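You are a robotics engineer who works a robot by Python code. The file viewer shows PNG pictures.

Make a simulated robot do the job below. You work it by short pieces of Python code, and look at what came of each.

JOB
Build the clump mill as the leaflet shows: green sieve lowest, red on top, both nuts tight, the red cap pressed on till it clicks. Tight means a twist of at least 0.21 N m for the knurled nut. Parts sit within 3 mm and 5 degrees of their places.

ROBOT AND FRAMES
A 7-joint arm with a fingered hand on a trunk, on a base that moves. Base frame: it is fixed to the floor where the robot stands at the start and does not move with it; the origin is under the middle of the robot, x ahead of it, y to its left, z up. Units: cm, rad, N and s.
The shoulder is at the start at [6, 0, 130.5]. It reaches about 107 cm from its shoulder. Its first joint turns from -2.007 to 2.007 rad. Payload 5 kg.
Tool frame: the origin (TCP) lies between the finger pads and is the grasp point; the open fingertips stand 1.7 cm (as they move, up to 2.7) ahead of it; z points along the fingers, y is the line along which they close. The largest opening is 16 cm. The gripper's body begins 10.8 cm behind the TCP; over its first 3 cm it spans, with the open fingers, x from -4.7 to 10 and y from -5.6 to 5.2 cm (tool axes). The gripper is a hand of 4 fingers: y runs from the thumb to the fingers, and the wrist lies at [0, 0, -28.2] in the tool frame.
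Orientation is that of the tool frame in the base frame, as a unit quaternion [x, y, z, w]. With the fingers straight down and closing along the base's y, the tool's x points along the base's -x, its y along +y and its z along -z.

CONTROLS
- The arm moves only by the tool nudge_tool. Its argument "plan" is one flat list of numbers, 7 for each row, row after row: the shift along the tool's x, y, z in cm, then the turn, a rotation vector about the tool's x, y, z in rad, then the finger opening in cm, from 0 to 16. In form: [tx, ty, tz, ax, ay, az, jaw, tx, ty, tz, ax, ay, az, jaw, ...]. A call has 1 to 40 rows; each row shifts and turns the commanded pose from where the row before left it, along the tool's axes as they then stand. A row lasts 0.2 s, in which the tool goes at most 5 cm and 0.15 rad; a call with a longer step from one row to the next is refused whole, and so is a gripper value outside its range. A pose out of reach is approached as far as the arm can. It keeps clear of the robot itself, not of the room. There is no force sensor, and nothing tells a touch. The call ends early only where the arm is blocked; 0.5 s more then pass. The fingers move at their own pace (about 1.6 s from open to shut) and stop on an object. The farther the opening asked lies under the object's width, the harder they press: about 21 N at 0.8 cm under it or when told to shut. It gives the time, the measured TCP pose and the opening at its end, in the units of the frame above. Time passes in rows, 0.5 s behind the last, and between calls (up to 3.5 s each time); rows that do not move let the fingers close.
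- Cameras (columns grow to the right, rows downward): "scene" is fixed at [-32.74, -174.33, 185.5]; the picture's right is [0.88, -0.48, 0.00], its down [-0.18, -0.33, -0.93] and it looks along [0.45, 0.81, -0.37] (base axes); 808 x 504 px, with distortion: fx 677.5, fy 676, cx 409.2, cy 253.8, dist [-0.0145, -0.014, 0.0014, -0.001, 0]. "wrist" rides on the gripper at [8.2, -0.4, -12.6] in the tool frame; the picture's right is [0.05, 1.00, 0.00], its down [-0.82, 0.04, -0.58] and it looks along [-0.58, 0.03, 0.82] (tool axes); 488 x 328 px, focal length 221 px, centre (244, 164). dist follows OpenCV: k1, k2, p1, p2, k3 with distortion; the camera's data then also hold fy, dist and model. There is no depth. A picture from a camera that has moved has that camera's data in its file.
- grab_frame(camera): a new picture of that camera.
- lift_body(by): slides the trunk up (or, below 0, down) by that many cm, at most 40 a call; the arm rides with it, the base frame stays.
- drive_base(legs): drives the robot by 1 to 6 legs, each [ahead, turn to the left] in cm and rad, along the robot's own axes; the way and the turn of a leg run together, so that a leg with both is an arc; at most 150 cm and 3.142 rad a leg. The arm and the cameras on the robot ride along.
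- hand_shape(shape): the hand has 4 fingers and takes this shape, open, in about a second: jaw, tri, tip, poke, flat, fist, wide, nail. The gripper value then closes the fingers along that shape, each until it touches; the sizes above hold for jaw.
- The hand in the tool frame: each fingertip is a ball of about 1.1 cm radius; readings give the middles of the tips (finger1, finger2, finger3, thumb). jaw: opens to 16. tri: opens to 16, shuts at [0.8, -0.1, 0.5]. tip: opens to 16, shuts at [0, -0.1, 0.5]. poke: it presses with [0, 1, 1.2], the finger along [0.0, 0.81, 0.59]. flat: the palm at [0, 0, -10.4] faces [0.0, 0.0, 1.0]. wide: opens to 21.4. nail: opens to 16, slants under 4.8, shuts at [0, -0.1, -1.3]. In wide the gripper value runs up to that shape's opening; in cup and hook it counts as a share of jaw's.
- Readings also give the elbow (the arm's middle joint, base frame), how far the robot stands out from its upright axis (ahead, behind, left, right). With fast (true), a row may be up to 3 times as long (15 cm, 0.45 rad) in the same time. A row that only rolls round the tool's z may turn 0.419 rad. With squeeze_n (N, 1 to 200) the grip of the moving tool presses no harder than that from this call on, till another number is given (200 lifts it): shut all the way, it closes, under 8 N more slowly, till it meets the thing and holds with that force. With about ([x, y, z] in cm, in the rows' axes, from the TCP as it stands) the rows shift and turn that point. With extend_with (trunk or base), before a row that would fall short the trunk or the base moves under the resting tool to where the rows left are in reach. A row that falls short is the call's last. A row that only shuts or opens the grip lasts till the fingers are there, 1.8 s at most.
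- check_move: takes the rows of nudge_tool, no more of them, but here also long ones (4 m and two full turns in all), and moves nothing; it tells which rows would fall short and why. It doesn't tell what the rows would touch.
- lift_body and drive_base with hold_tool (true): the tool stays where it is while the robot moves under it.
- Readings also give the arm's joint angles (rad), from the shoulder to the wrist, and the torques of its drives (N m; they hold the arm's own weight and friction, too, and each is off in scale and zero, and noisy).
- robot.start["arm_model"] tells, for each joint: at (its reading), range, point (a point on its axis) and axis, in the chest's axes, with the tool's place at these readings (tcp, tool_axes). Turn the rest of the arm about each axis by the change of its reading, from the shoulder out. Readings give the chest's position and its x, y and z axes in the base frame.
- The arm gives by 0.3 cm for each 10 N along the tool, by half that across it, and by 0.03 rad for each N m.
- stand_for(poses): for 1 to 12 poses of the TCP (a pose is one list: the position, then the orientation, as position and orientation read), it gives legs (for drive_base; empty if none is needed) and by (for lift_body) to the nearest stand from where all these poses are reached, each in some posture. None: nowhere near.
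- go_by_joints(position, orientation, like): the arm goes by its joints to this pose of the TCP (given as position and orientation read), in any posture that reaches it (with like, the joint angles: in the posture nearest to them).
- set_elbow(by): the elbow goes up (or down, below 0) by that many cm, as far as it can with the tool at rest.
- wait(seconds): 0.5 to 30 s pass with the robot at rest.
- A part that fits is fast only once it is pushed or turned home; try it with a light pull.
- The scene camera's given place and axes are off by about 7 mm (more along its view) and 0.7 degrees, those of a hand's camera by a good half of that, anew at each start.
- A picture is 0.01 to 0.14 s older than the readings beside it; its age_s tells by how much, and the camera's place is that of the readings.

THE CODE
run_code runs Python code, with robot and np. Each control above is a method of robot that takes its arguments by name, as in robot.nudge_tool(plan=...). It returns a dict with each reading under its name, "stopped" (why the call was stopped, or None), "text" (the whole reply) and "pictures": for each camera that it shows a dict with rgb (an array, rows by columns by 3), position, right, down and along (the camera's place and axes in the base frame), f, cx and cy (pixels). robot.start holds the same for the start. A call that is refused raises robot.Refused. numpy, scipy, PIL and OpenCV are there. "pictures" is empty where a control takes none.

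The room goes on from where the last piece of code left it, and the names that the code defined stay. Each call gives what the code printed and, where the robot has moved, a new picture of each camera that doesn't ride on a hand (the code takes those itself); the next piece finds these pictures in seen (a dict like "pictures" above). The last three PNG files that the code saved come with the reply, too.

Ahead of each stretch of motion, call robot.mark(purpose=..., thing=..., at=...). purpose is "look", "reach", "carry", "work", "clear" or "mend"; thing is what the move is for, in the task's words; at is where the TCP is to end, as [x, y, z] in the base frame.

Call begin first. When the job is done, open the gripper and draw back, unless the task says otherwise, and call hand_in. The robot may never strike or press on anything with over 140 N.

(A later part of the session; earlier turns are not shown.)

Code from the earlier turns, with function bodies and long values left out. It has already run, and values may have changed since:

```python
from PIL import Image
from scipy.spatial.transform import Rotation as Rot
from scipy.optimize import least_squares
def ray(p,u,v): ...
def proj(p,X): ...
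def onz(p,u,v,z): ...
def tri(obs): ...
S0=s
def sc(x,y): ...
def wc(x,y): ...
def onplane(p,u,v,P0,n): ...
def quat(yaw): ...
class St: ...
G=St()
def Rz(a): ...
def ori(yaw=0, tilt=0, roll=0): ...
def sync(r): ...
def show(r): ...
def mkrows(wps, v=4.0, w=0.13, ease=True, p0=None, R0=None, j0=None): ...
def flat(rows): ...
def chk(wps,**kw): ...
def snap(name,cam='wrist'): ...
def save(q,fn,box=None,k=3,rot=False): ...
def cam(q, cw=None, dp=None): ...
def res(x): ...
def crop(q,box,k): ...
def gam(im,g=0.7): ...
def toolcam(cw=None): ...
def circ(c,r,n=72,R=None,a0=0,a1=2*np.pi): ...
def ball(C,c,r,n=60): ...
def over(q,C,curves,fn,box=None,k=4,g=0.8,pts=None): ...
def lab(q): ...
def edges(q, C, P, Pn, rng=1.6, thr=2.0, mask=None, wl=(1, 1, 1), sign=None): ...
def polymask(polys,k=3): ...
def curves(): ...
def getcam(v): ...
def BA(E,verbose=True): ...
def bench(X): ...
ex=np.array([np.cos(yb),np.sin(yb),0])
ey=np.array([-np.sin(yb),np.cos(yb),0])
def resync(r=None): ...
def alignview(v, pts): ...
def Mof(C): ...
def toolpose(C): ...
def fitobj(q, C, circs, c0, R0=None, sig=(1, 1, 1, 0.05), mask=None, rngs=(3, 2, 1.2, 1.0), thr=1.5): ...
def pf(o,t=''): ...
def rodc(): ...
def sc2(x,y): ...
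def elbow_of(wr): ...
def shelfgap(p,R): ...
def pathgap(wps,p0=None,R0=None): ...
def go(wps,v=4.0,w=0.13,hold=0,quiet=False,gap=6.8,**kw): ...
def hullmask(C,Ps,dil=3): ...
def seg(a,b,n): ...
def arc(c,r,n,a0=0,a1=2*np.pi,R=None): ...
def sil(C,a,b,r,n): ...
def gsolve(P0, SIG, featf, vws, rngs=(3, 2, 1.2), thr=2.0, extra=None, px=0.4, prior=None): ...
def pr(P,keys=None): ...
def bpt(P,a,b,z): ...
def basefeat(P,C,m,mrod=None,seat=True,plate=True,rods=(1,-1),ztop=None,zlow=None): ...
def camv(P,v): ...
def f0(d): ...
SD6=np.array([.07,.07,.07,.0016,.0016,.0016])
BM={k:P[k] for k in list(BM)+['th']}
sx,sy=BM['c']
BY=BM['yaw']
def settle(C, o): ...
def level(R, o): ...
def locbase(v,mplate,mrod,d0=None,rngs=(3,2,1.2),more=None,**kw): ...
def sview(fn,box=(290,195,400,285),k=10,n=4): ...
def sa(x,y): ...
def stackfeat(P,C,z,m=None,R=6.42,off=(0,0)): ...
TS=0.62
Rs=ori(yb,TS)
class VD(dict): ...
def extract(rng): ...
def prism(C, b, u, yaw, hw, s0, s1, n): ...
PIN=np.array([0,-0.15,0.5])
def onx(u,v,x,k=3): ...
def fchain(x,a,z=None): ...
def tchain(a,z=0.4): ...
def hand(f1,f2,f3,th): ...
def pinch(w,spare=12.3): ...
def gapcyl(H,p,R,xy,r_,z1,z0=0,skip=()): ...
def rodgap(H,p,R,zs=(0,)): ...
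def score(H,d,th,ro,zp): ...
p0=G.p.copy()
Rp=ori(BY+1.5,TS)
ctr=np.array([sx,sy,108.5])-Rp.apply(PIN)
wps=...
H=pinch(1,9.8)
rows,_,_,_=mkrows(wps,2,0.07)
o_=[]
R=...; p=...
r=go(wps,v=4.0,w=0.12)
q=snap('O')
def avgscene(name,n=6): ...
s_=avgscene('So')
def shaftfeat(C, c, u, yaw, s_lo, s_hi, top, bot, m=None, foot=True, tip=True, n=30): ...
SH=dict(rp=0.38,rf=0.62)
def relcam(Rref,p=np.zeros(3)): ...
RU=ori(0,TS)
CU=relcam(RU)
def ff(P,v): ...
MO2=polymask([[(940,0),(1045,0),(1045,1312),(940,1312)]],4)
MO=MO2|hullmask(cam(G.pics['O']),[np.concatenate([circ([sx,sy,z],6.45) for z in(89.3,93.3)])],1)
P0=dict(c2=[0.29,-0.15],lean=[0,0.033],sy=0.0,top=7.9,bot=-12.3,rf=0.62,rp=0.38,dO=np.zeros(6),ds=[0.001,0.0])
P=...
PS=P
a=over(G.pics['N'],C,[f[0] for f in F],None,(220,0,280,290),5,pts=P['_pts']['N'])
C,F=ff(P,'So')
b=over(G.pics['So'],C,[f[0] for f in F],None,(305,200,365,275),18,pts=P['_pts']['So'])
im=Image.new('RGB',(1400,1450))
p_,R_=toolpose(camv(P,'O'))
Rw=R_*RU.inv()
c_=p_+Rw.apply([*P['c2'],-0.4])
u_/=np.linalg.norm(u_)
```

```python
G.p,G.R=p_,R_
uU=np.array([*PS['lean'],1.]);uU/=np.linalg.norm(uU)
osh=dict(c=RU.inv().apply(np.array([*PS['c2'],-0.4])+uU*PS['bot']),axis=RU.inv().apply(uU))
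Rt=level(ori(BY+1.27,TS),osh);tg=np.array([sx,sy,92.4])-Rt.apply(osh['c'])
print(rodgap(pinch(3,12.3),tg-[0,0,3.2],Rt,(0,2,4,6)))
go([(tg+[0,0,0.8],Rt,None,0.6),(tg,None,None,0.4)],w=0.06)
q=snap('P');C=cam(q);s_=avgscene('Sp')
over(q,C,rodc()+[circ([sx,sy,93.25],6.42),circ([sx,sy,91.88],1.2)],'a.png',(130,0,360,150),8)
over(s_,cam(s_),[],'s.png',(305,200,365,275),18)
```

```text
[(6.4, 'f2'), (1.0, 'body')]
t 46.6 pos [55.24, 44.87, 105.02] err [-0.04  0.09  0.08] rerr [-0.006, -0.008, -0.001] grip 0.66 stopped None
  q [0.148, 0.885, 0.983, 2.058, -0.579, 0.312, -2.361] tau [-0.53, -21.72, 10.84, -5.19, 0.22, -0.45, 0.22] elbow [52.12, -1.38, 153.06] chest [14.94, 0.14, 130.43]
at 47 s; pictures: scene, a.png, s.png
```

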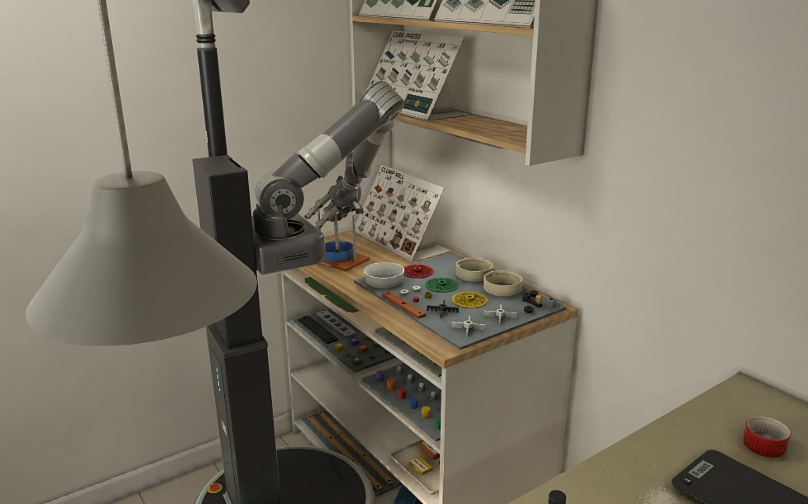

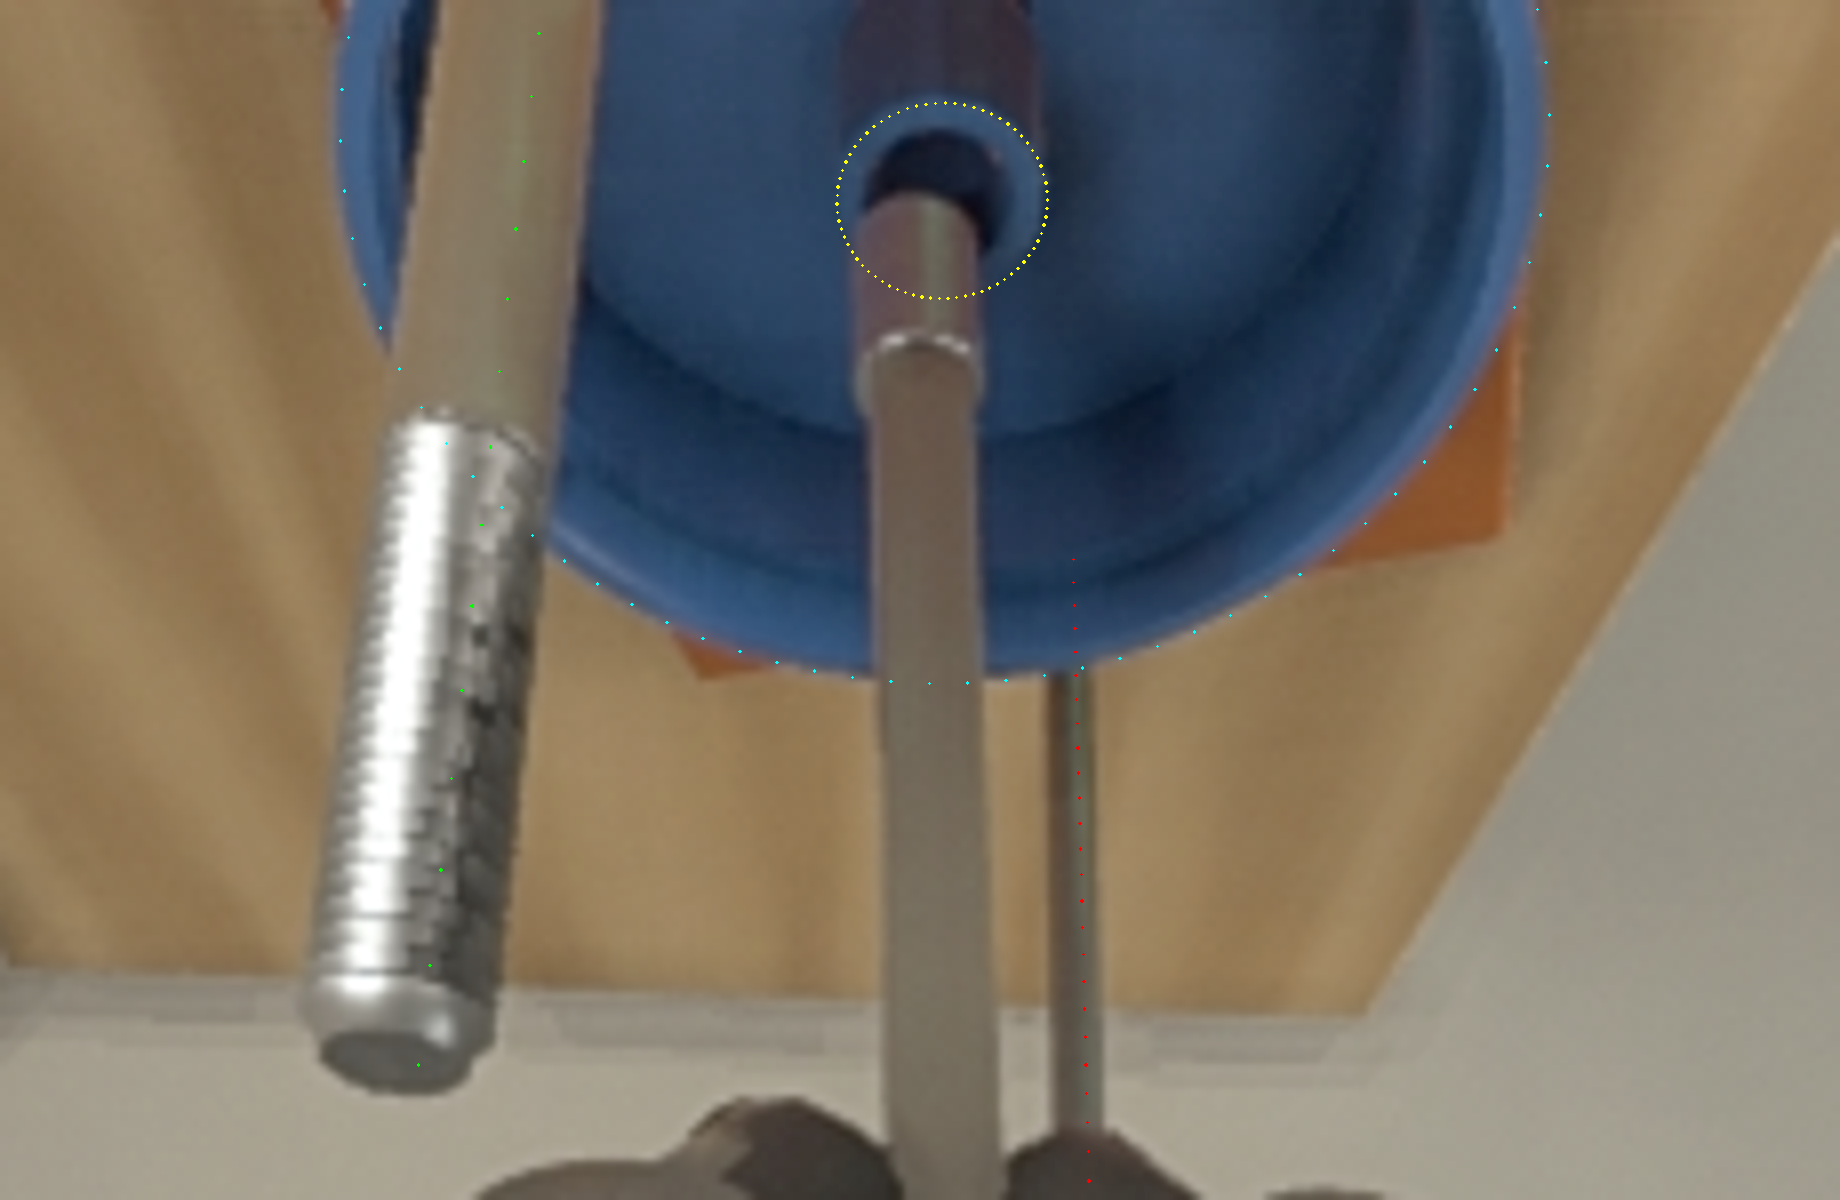

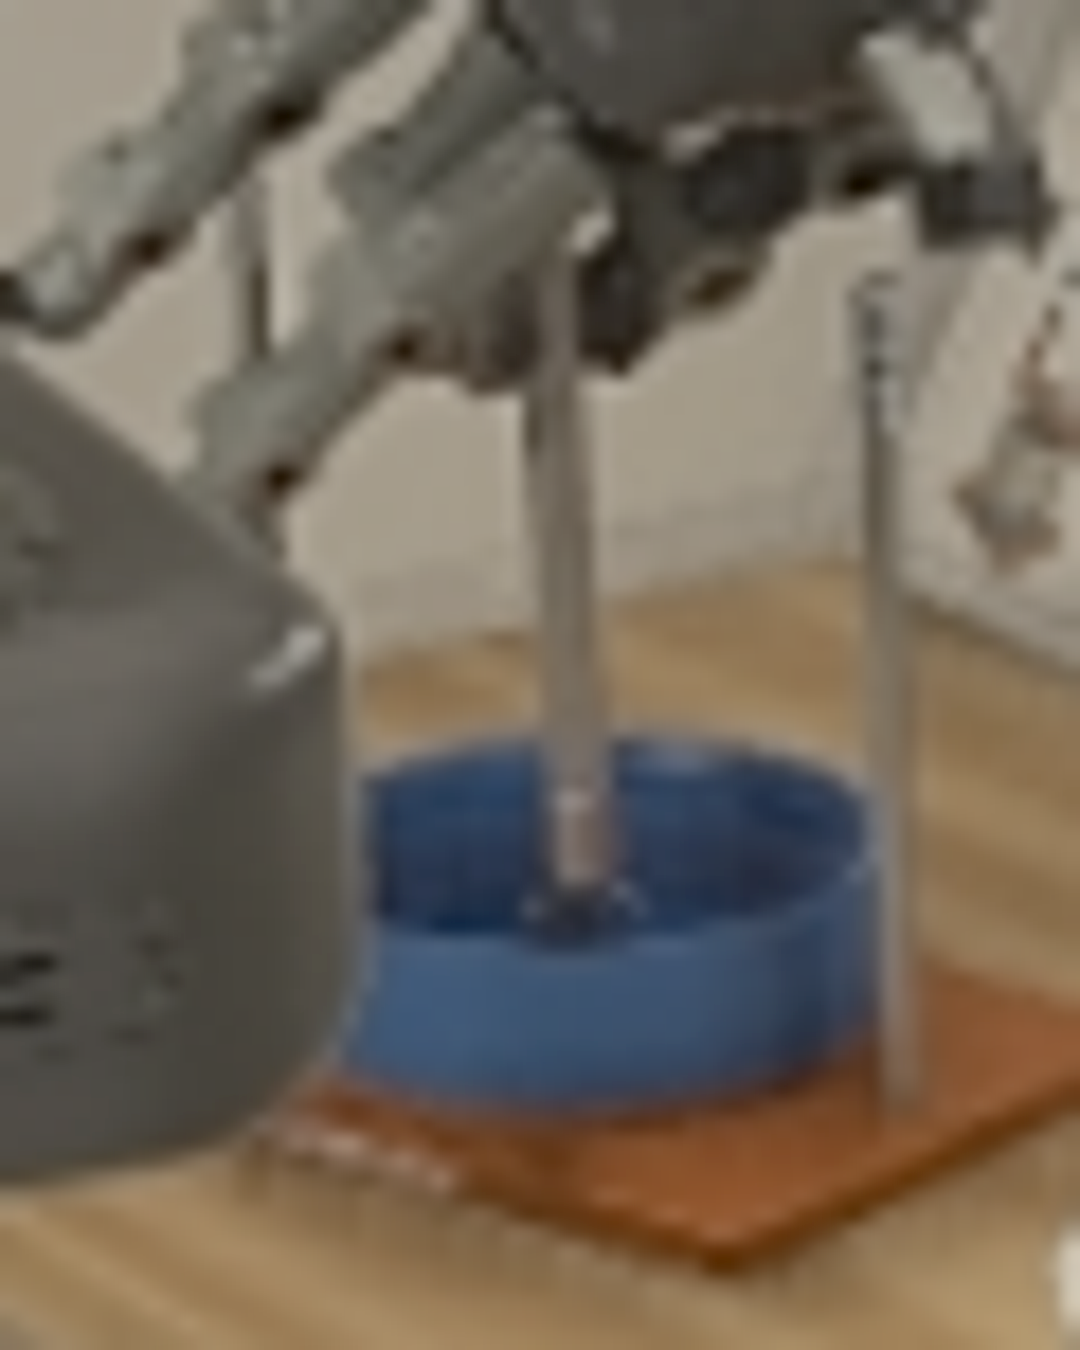

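```python
def ff2(P,v):
    if v=='N': return ff(P,v)
    C=camv(P,'P');p,Rt=toolpose(C);Rw=Rt*RU.inv();c=p+Rw.apply([*P['c2'],-0.4]);u=Rw.apply([*P['lean'],1.]);u/=np.linalg.norm(u)
    bc=np.array([*P['bc'],P['bz']])
    if v=='P':
        F=basefeat(BM,C,MP1,{1:MP1,-1:None},seat=False,zlow=94)+[(*arc(bc,6.42,90),None,MP2),(*arc(bc-[0,0,1.37],1.2,16,BY+1.27+1.3,BY+1.27+5.0),(-1,0,0,bc),None),(*arc(bc-[0,0,1.37],P['hr'],12,BY+1.27+1.8,BY+1.27+4.5),(1,0,0,bc),None)]
        F+=shaftfeat(C,c,u,P['sy']+BY+1.27,-9.5,6.3,P['top'],P['bot'])
        return C,F
    S=cam(G.pics[v],G.cs+np.r_[0,0,0,P['ds'],0])
    F=shaftfeat(S,c,u,P['sy']+BY+1.27,-9.3,-2.5,P['top'],P['bot'],tip=False,n=16)
    F+=[(a,b,None,None) for a,b in sil(S,bpt(BM,0,-BM['hs'],96),bpt(BM,0,-BM['hs'],104),0.39,18)]
    F+=[(*arc(bc,6.42,14,0.2,2.0),None,None)]
    return S,F
C=cam(G.pics['P']);MP2=polymask([[(430+1040,0),(610+1040,0),(500+1040,1100),(300+1040,1100)],[(1890,0),(2030,0),(2050,1200),(1910,1200)]],8);MP1=hullmask(C,[np.concatenate([circ([sx,sy,z],6.45) for z in(89.3,93.3)])],1)|MP2;MP1[138:]=True
P0={k:PS[k] for k in('c2','lean','sy','top','bot','rf','rp','ds')};P0.update(dP=np.array([0.1,0.03,0,0,0,0]),bc=[sx,sy],bz=93.25,hr=0.82)
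def f0(d):
    C=cam(G.pics['P'],G.cw,d);return np.concatenate([(proj(C,bpt(BM,0,-BM['hs'],BM['zt']))[0]-(130+395/8-.5,1063/8-.5))/.5,d[:3]/.2,d[3:]/.002])
P0['dP']=least_squares(f0,np.zeros(6)).x
P=gsolve(P0,dict(c2=0.1,lean=0.01,sy=0.05,top=0.1,bot=0.08,rf=0.03,rp=0.03,dP=SD6*1.3,ds=0.002,bc=0.1,bz=0.05,hr=0.1),ff2,['N','P','Sp'],rngs=(2.5,1.5,1.2),prior={'dP':np.zeros(6)},extra=lambda P:[(P['top']-P['bot']-20.2)/0.1]);pr(P);print(P['_sd'])
C,F=ff2(P,'P');over(G.pics['P'],C,[f[0] for f in F],'a.png',(130,0,360,150),8,pts=P['_pts']['P'])
p_,R_=toolpose(C);Rw=R_*RU.inv();c_=p_+Rw.apply([*P['c2'],-0.4]);u_=Rw.apply([*P['lean'],1.]);u_/=np.linalg.norm(u_);foot=c_+u_*P['bot'];print('foot',foot-[*P['bc'],0],u_.round(4).tolist())
```

```text
n 327 rms 0.26 {'c2': [0.094, 0.074], 'lean': [0.005, 0.03], 'sy': 0.018, 'top': 8.018, 'bot': -12.076, 'rf': 0.682, 'rp': 0.37, 'dP': [-0.0866, 0.0498, -0.0, -0.0, -0.0015, 0.0001], 'ds': [-0.0003, -0.0004], 'bc': [55.192, 44.859], 'bz': 93.277, 'hr': 0.845}
{'c2': array([0.06, 0.01]), 'lean': array([0.01, 0.  ]), 'sy': 0.010181372475886893, 'top': 0.016215634983166218, 'bot': 0.05331953034745813, 'rf': 0.01140273903976553, 'rp': 0.009442432693170957, 'dP': array([0.01, 0.03, 0.02, 0.  , 0.  , 0.  ]), 'ds': array([0., 0.]), 'bc': array([0.01, 0.03]), 'bz': 0.02511442190814847, 'hr': 0.01350983933491744}
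foot [-0.04 -0.02 92.54] [-0.0113, 0.0088, 0.9999]
at 47 s; pictures: a.png
```

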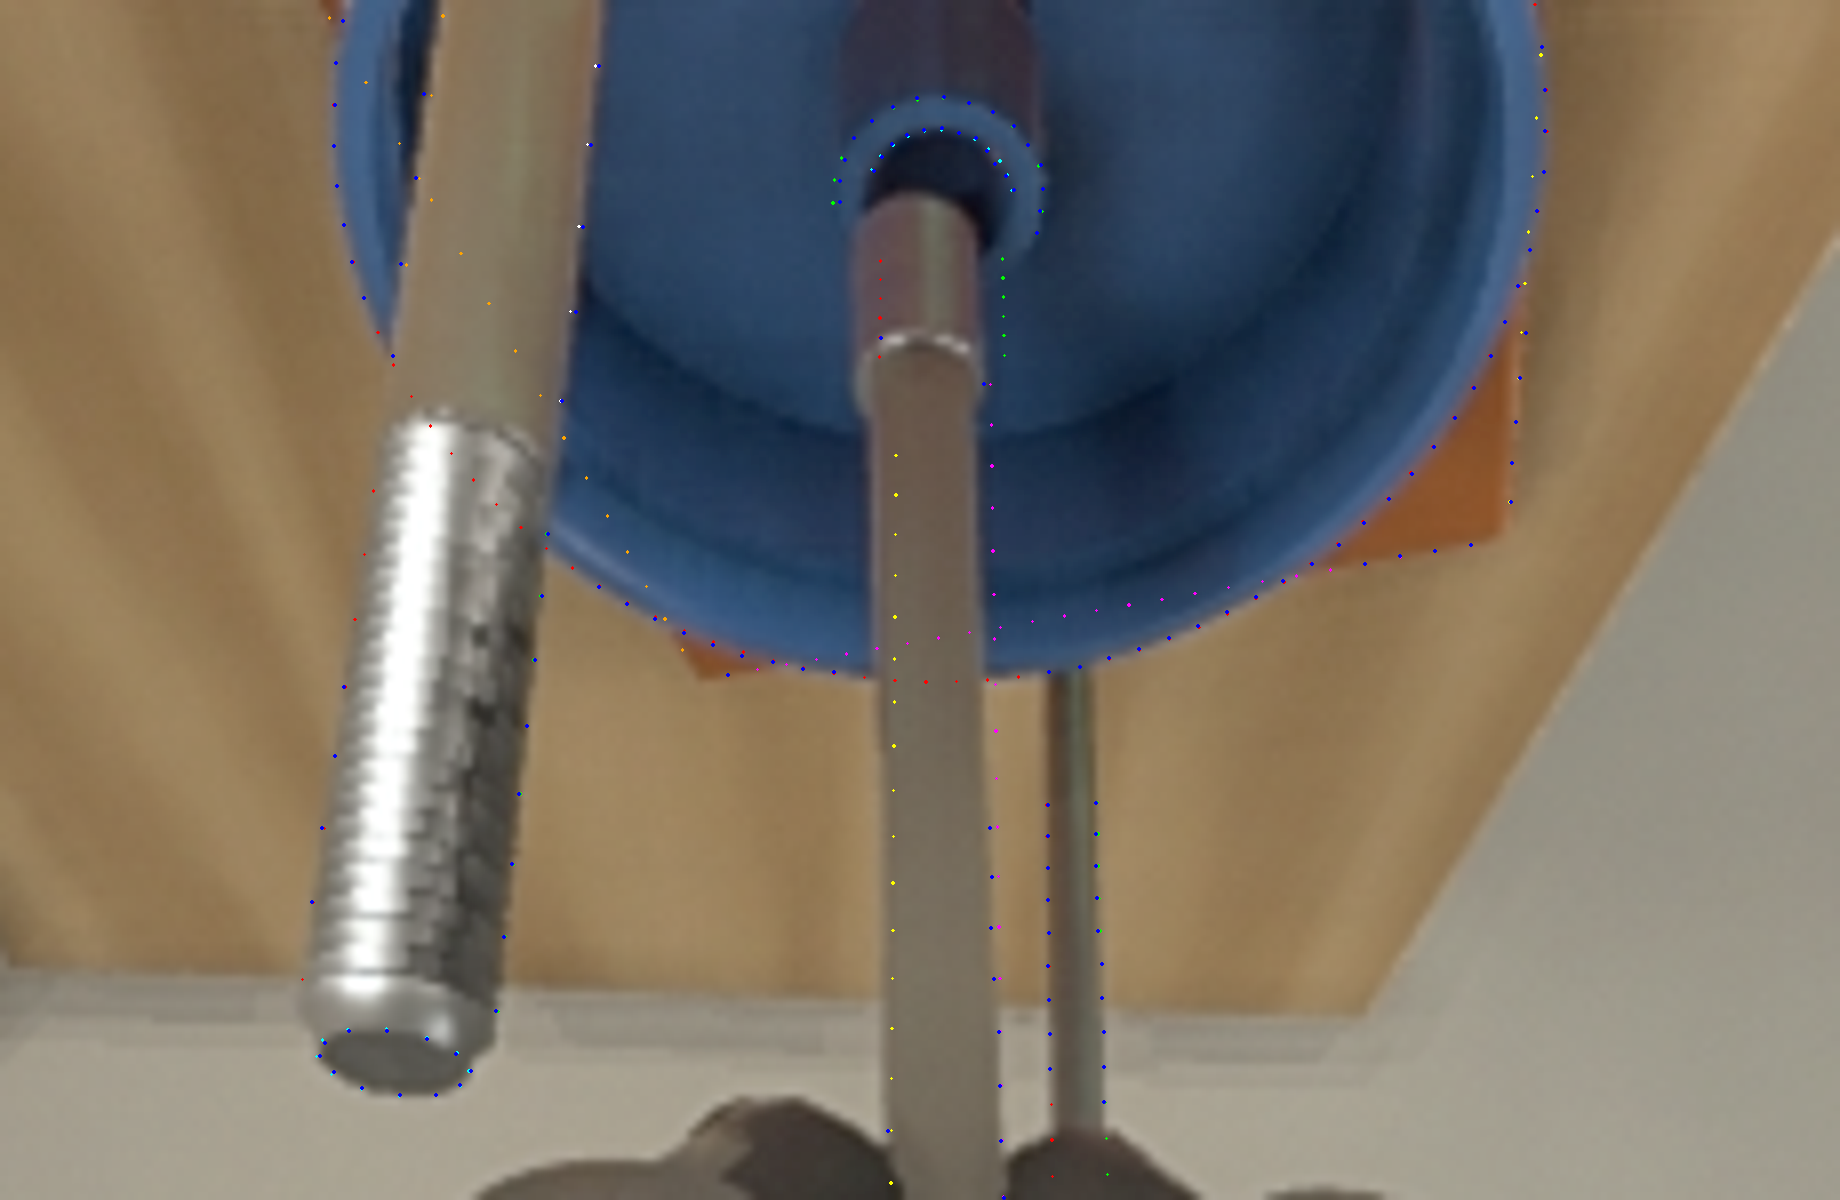

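```python
def ff3(P,v):
    C,F=ff2(P,v)
    if v==('P'):
        p,Rt=toolpose(C);Rw=Rt*RU.inv();c=p+Rw.apply([*P['c2'],-0.4]);u=Rw.apply([*P['lean'],1.]);u/=np.linalg.norm(u);R=Rot.align_vectors([u],[[0,0,1]])[0]
        F.append((*arc(c+u*P['bot'],P['rf']-0.03,8,BY+1.27+np.pi-.9,BY+1.27+np.pi+.9,R),None,None))
        F.append((*arc(c+u*P['top'],P['rp']-0.03,6,BY+1.27+np.pi-.8,BY+1.27+np.pi+.8,R),None,None))
    return C,F
P1={k:P[k] for k in P0};P1['lean']=[0.0,0.048];P1['c2']=[0.097,0.06];P1['bot']=-12.12
P=gsolve(P1,dict(c2=0.06,lean=0.02,sy=0.05,top=0.1,bot=0.05,dP=SD6*1.3,ds=0.002,bc=0.1,bz=0.05),ff3,['P','Sp'],rngs=(2.5,1.5,1.2),prior={'dP':np.zeros(6)},extra=lambda P:[(P['top']-P['bot']-20.14)/0.03]);pr(P);print(P['_sd'])
C,F=ff3(P,'P');over(G.pics['P'],C,[f[0] for f in F],'a.png',(170,0,330,290),5,pts=P['_pts']['P'])
S_,F=ff3(P,'Sp');over(G.pics['Sp'],S_,[f[0] for f in F],'s.png',(305,200,365,275),14,pts=P['_pts']['Sp'])
p_,R_=toolpose(C);Rw=R_*RU.inv();c_=p_+Rw.apply([*P['c2'],-0.4]);u_=Rw.apply([*P['lean'],1.]);u_/=np.linalg.norm(u_);foot=c_+u_*P['bot'];print('foot',foot-[*P['bc'],0],u_.round(4).tolist())
```

```text
n 307 rms 0.26 {'c2': [0.101, 0.075], 'lean': [-0.004, 0.055], 'sy': -0.041, 'top': 8.016, 'bot': -12.123, 'dP': [-0.0874, 0.0826, -0.0157, -0.0002, -0.0009, 0.0007], 'ds': [-0.0003, -0.0001], 'bc': [55.184, 44.882], 'bz': 93.272}
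{'c2': array([0.05, 0.  ]), 'lean': array([0.01, 0.  ]), 'sy': 0.010356230047608802, 'top': 0.014299637638171261, 'bot': 0.02754500128084454, 'dP': array([0.01, 0.03, 0.02, 0.  , 0.  , 0.  ]), 'ds': array([0., 0.]), 'bc': array([0.01, 0.03]), 'bz': 0.02499960505042289}
foot [ 0.24  0.14 92.48] [-0.0341, -0.0033, 0.9994]
at 47 s; pictures: a.png, s.png
```

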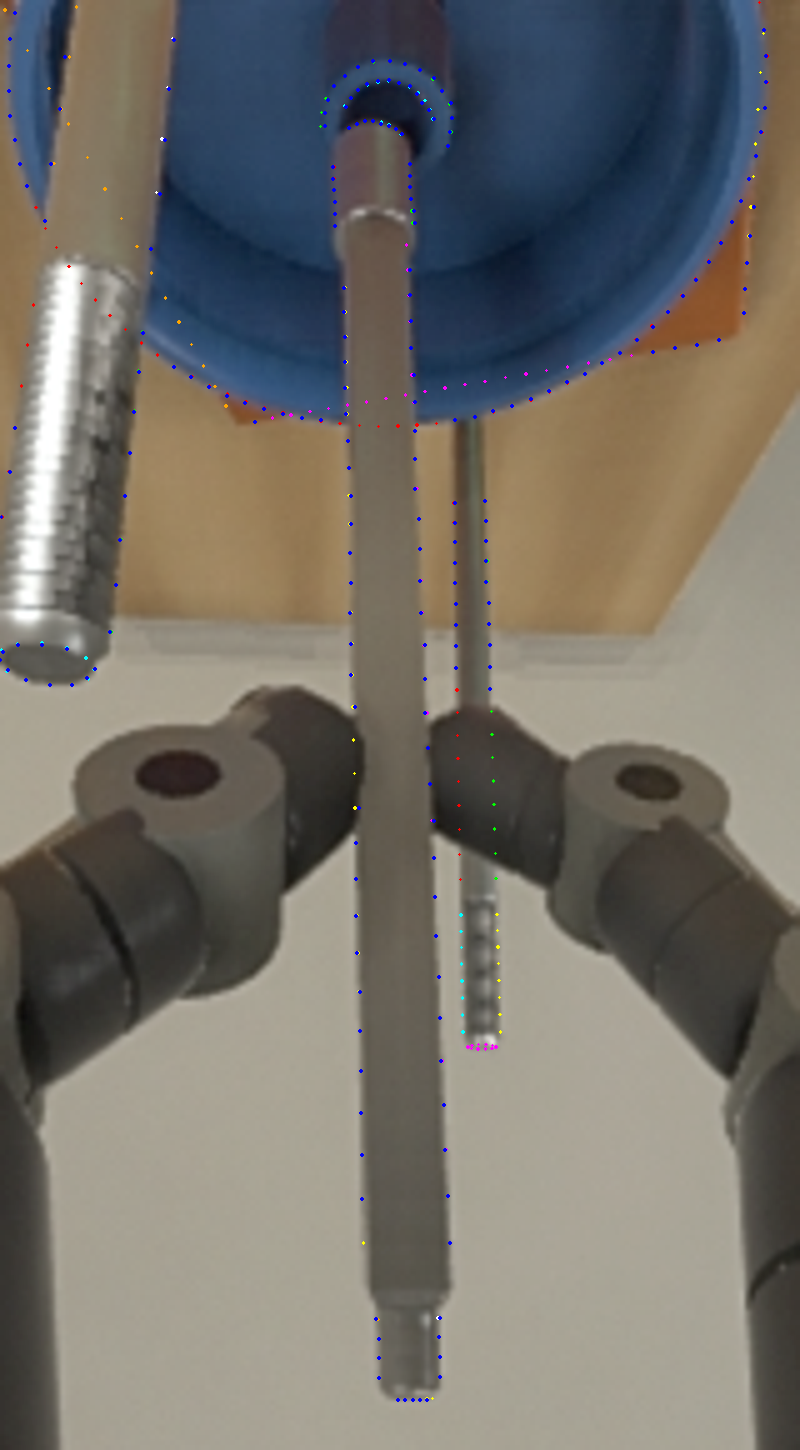

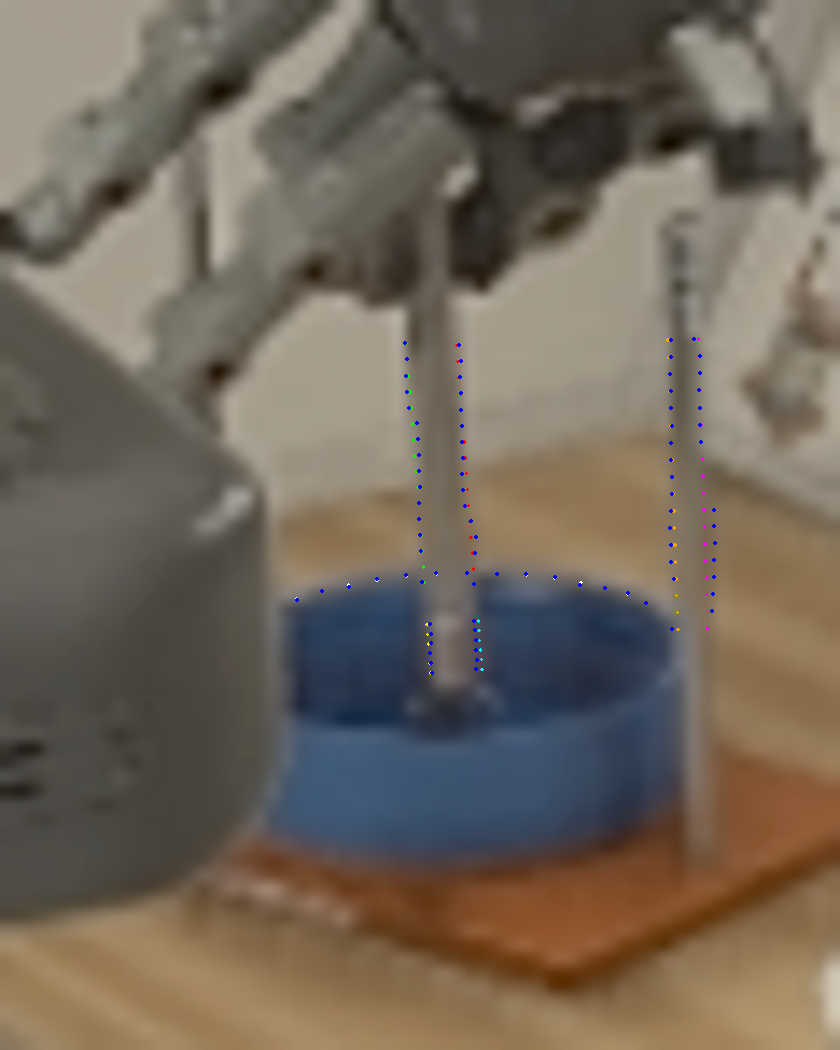

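```python
G.p,G.R=p_,R_;BC=np.array(P['bc']);PS2=P
def oshaft(P):
    uU=np.array([*P['lean'],1.]);uU/=np.linalg.norm(uU)
    return dict(c=RU.inv().apply(np.array([*P['c2'],-0.4])+uU*P['bot']),axis=RU.inv().apply(uU))
osh=oshaft(dict(P,lean=np.array(P['lean'])+[0,0.002]))
Rt=level(R_,osh);tg=np.array([*BC,92.15])-Rt.apply(osh['c'])
go([(tg,Rt,None,0.4)],w=0.02,hold=1)
def remeasure(Pprev):
    snap('P');avgscene('Sp',4)
    P1={k:Pprev[k] for k in P0};P1['dP']=np.zeros(6)
    P=gsolve(P1,dict(c2=0.04,lean=0.015,sy=0.05,top=0.1,bot=0.1,dP=SD6*1.3,ds=0.0005,bc=0.03,bz=0.02),ff3,['P','Sp'],rngs=(5,3,2,1.2),extra=lambda P:[(P['top']-P['bot']-20.14)/0.02]);pr(P)
    C,F=ff3(P,'P');over(G.pics['P'],C,[f[0] for f in F],'a.png',(150,0,330,150),8,pts=P['_pts']['P'])
    p_,R_=toolpose(C);o=oshaft(P);print('foot',p_+R_.apply(o['c'])-[*P['bc'],0],R_.apply(o['axis']).round(4).tolist());return P,p_,R_
P,p_,R_=remeasure(PS2)
```

```text
t 47.3 pos [55.34, 44.64, 104.62] err [ 0.04 -0.16 -0.05] rerr [0.003, -0.001, -0.003] grip 0.66 stopped None
  q [0.168, 0.925, 1.0, 2.033, -0.581, 0.356, -2.391] tau [0.72, -22.84, 10.99, -5.37, 0.48, -0.51, 0.23] elbow [52.87, -1.79, 151.9] chest [14.95, 0.15, 130.43]
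n 314 rms 0.26 {'c2': [0.104, 0.08], 'lean': [-0.003, 0.062], 'sy': -0.044, 'top': 8.02, 'bot': -12.116, 'dP': [-0.0557, 0.0548, 0.0031, -0.001, 0.0014, 0.0022], 'ds': [-0.0003, -0.0002], 'bc': [55.181, 44.867], 'bz': 93.274}
foot [ 0.08  0.03 92.13] [-0.0042, -0.0039, 1.0]
at 47 s; pictures: scene, a.png
```

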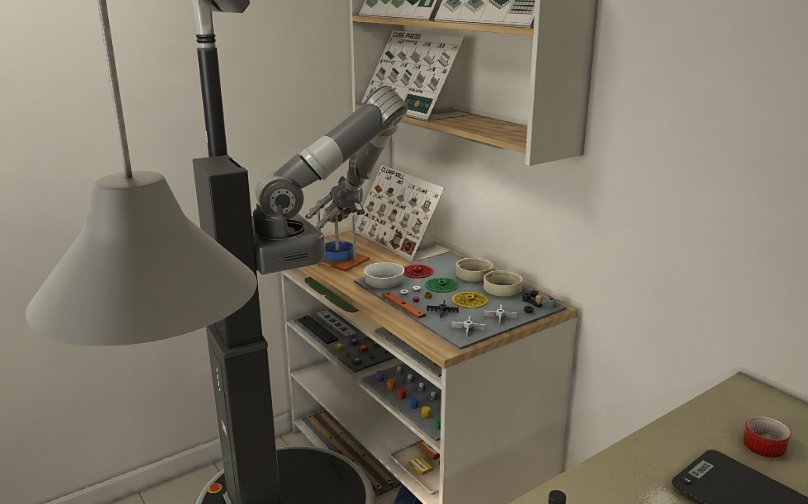

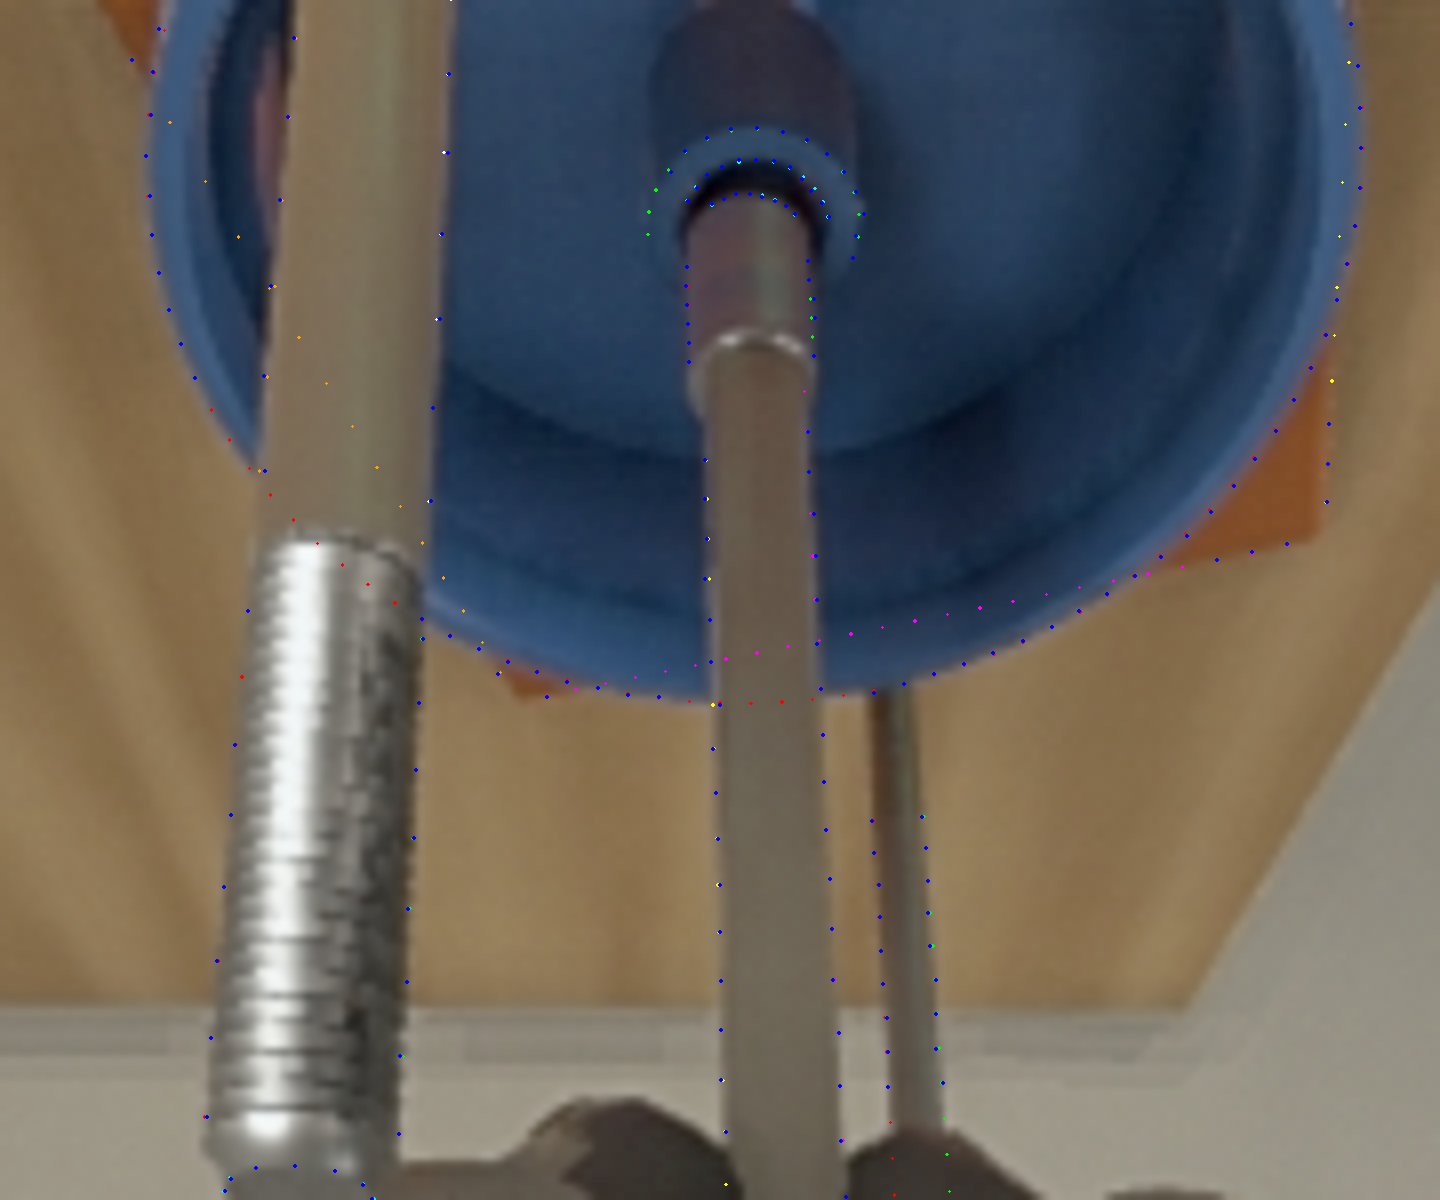

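```python
G.p,G.R=p_,R_
go([(p_+[-0.11,-0.03,-0.3],None,None,0.35),(p_+[-0.08,-0.02,-2.85],None,None,0.55)])
snap('Q');C=cam(G.pics['Q'])
over(G.pics['Q'],C,rodc()+[circ([*BC,93.27],6.42),circ([*BC,91.9],1.2)],'a.png',k=3)
sview('s.png',(305,200,375,280),14)
```

```text
t 49.0 pos [55.49, 44.73, 102.27] err [ 0.25 -0.01  0.47] rerr [0.002, -0.003, -0.004] grip 0.71 stopped None
  q [0.136, 0.965, 0.951, 2.021, -0.6, 0.311, -2.381] tau [1.43, -19.21, 4.84, -2.75, -0.26, 0.58, 0.17] elbow [54.33, -1.2, 150.29] chest [14.84, 0.05, 130.37]
at 49 s; pictures: scene, a.png, s.png
```

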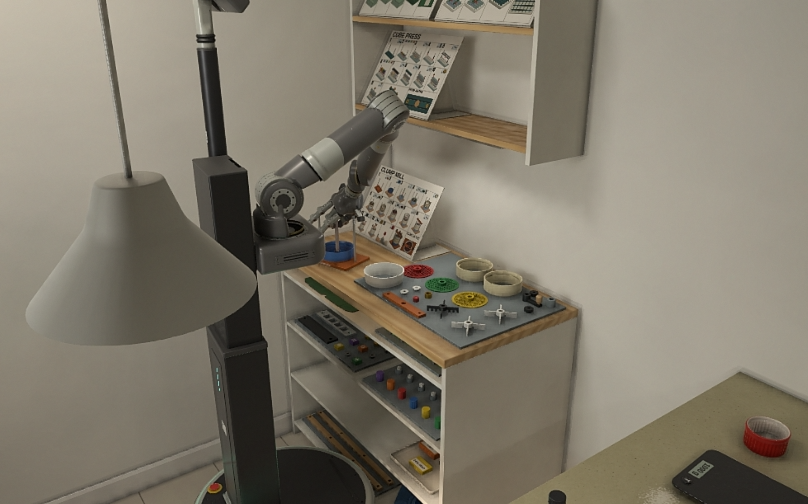

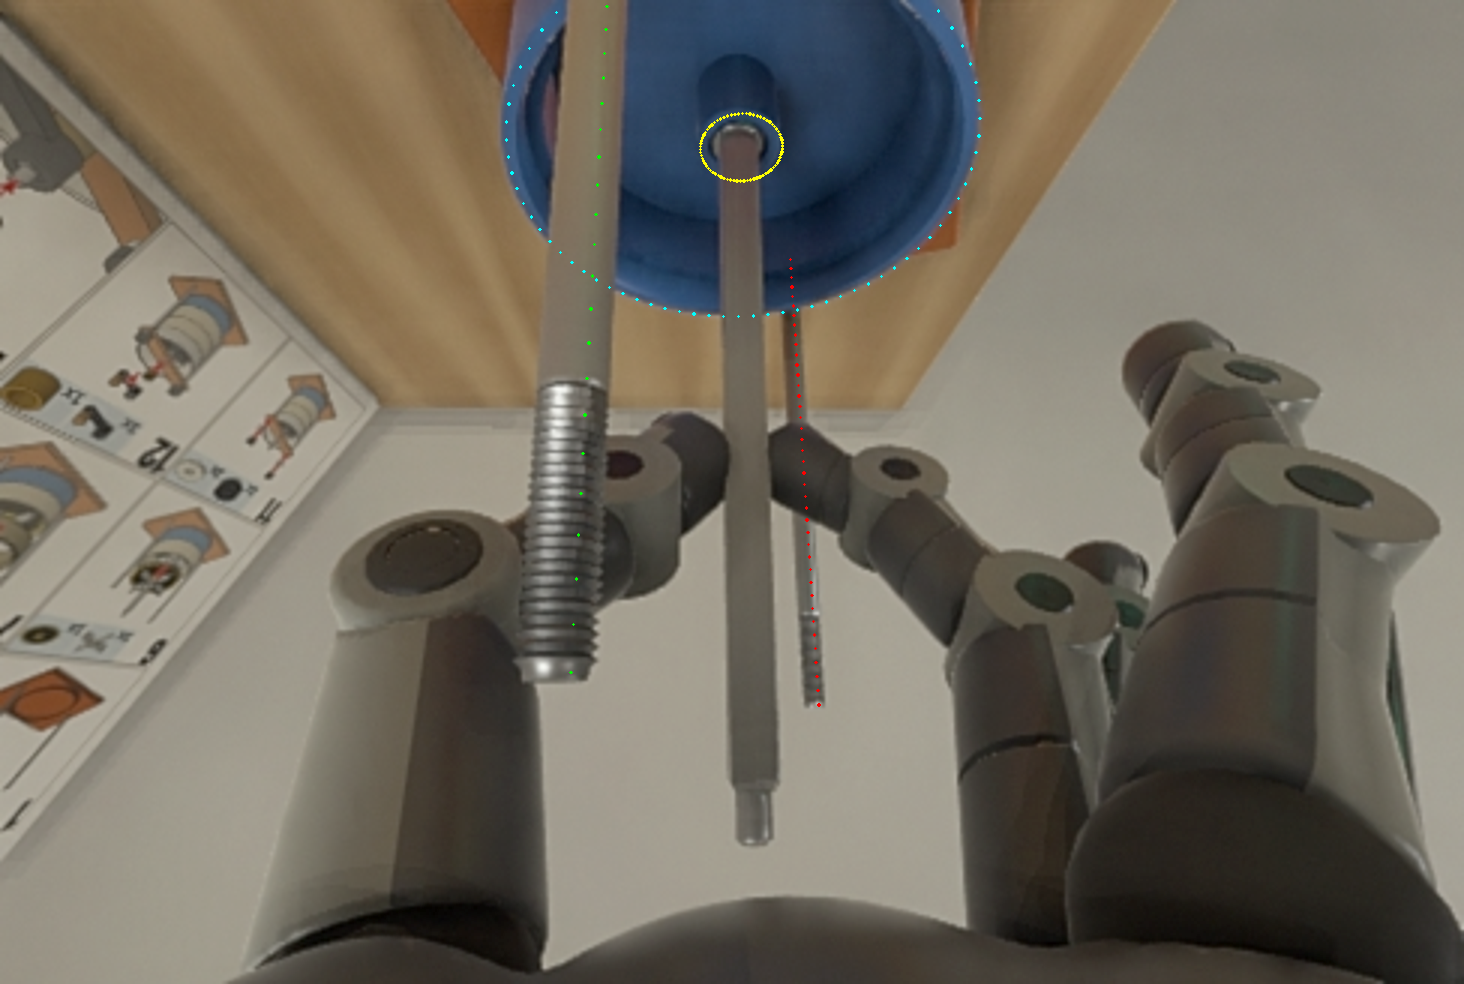

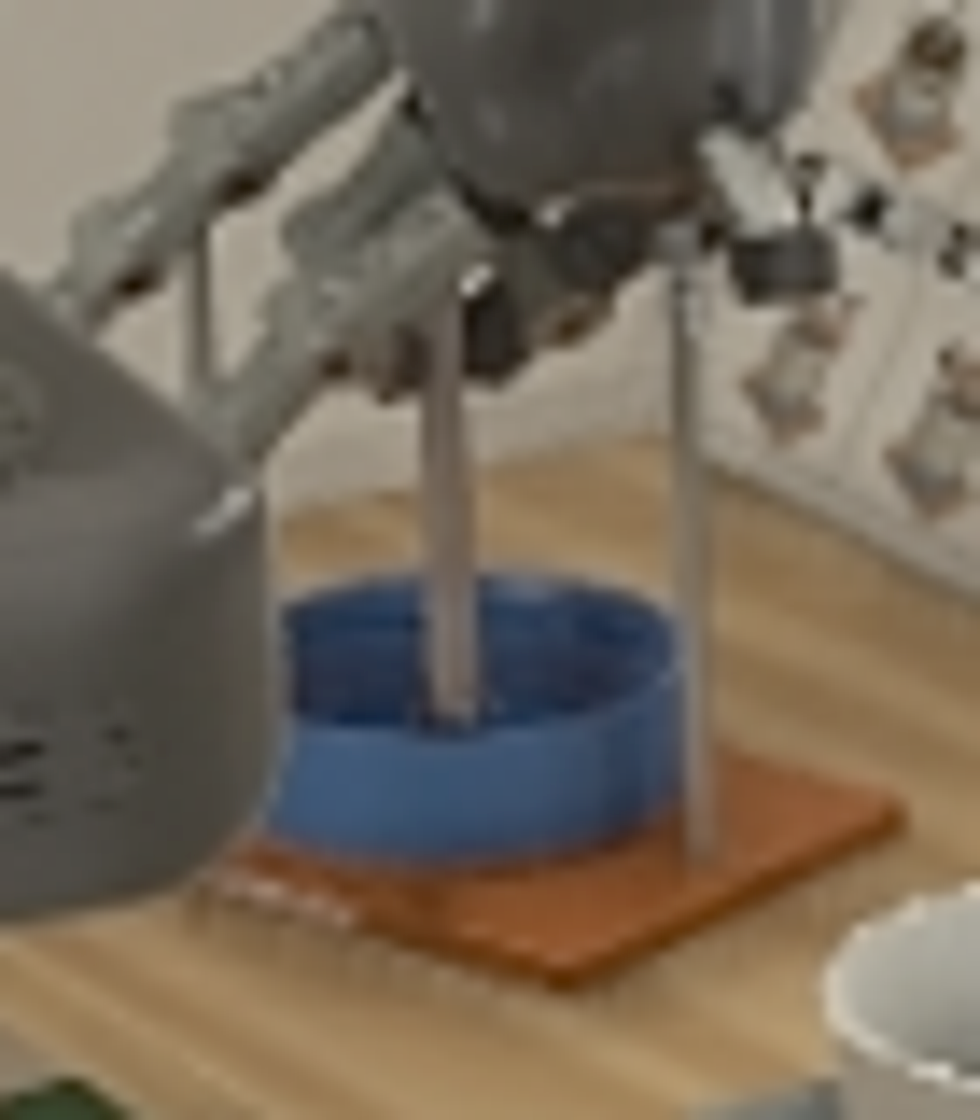

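```python
robot.mark(purpose='clear',thing='shaft',at=[56,40,112])
go([(G.p+[0,0,0.4],None,0)],quiet=True)
go([(None,None,3.2)],quiet=True)
zb=G.R.apply([0,0,-1])
p1=G.p+zb*6
r=go([(G.p+zb*1.5,None,3.5,0.8),(p1,None,4,2.3),(p1+[0.5,-2,5.5],ori(BY+1.2,0.55),4.5,3)]);print(r['fingertips'])
q=snap('R');s_=avgscene('Sr')
over(q,cam(q),rodc()+[circ([*BC,93.27],6.42),np.linspace([*BC,92],[*BC,110.05],30)],'a.png',k=3)
over(s_,cam(s_),[np.linspace([*BC,92],[*BC,110.05],20)],'s.png',(305,185,375,280),12)
```

```text
t 53.5 pos [56.82, 39.33, 112.65] err [ 0.29 -0.    0.08] rerr [-0.005, 0.0, -0.003] grip 4.52 stopped None
  q [0.374, 0.707, 1.171, 2.121, -0.559, 0.494, -2.374] tau [0.81, -17.62, 9.49, -7.3, 0.35, -0.46, 0.22] elbow [46.75, -6.05, 158.73] chest [14.91, 0.1, 130.35]
[[2.98, 12.49, -1.45], [0.02, 3.25, 0.66], [-3.0, 12.46, -1.4], [0.0, -3.51, 0.35]]
at 54 s; pictures: scene, a.png, s.png
```

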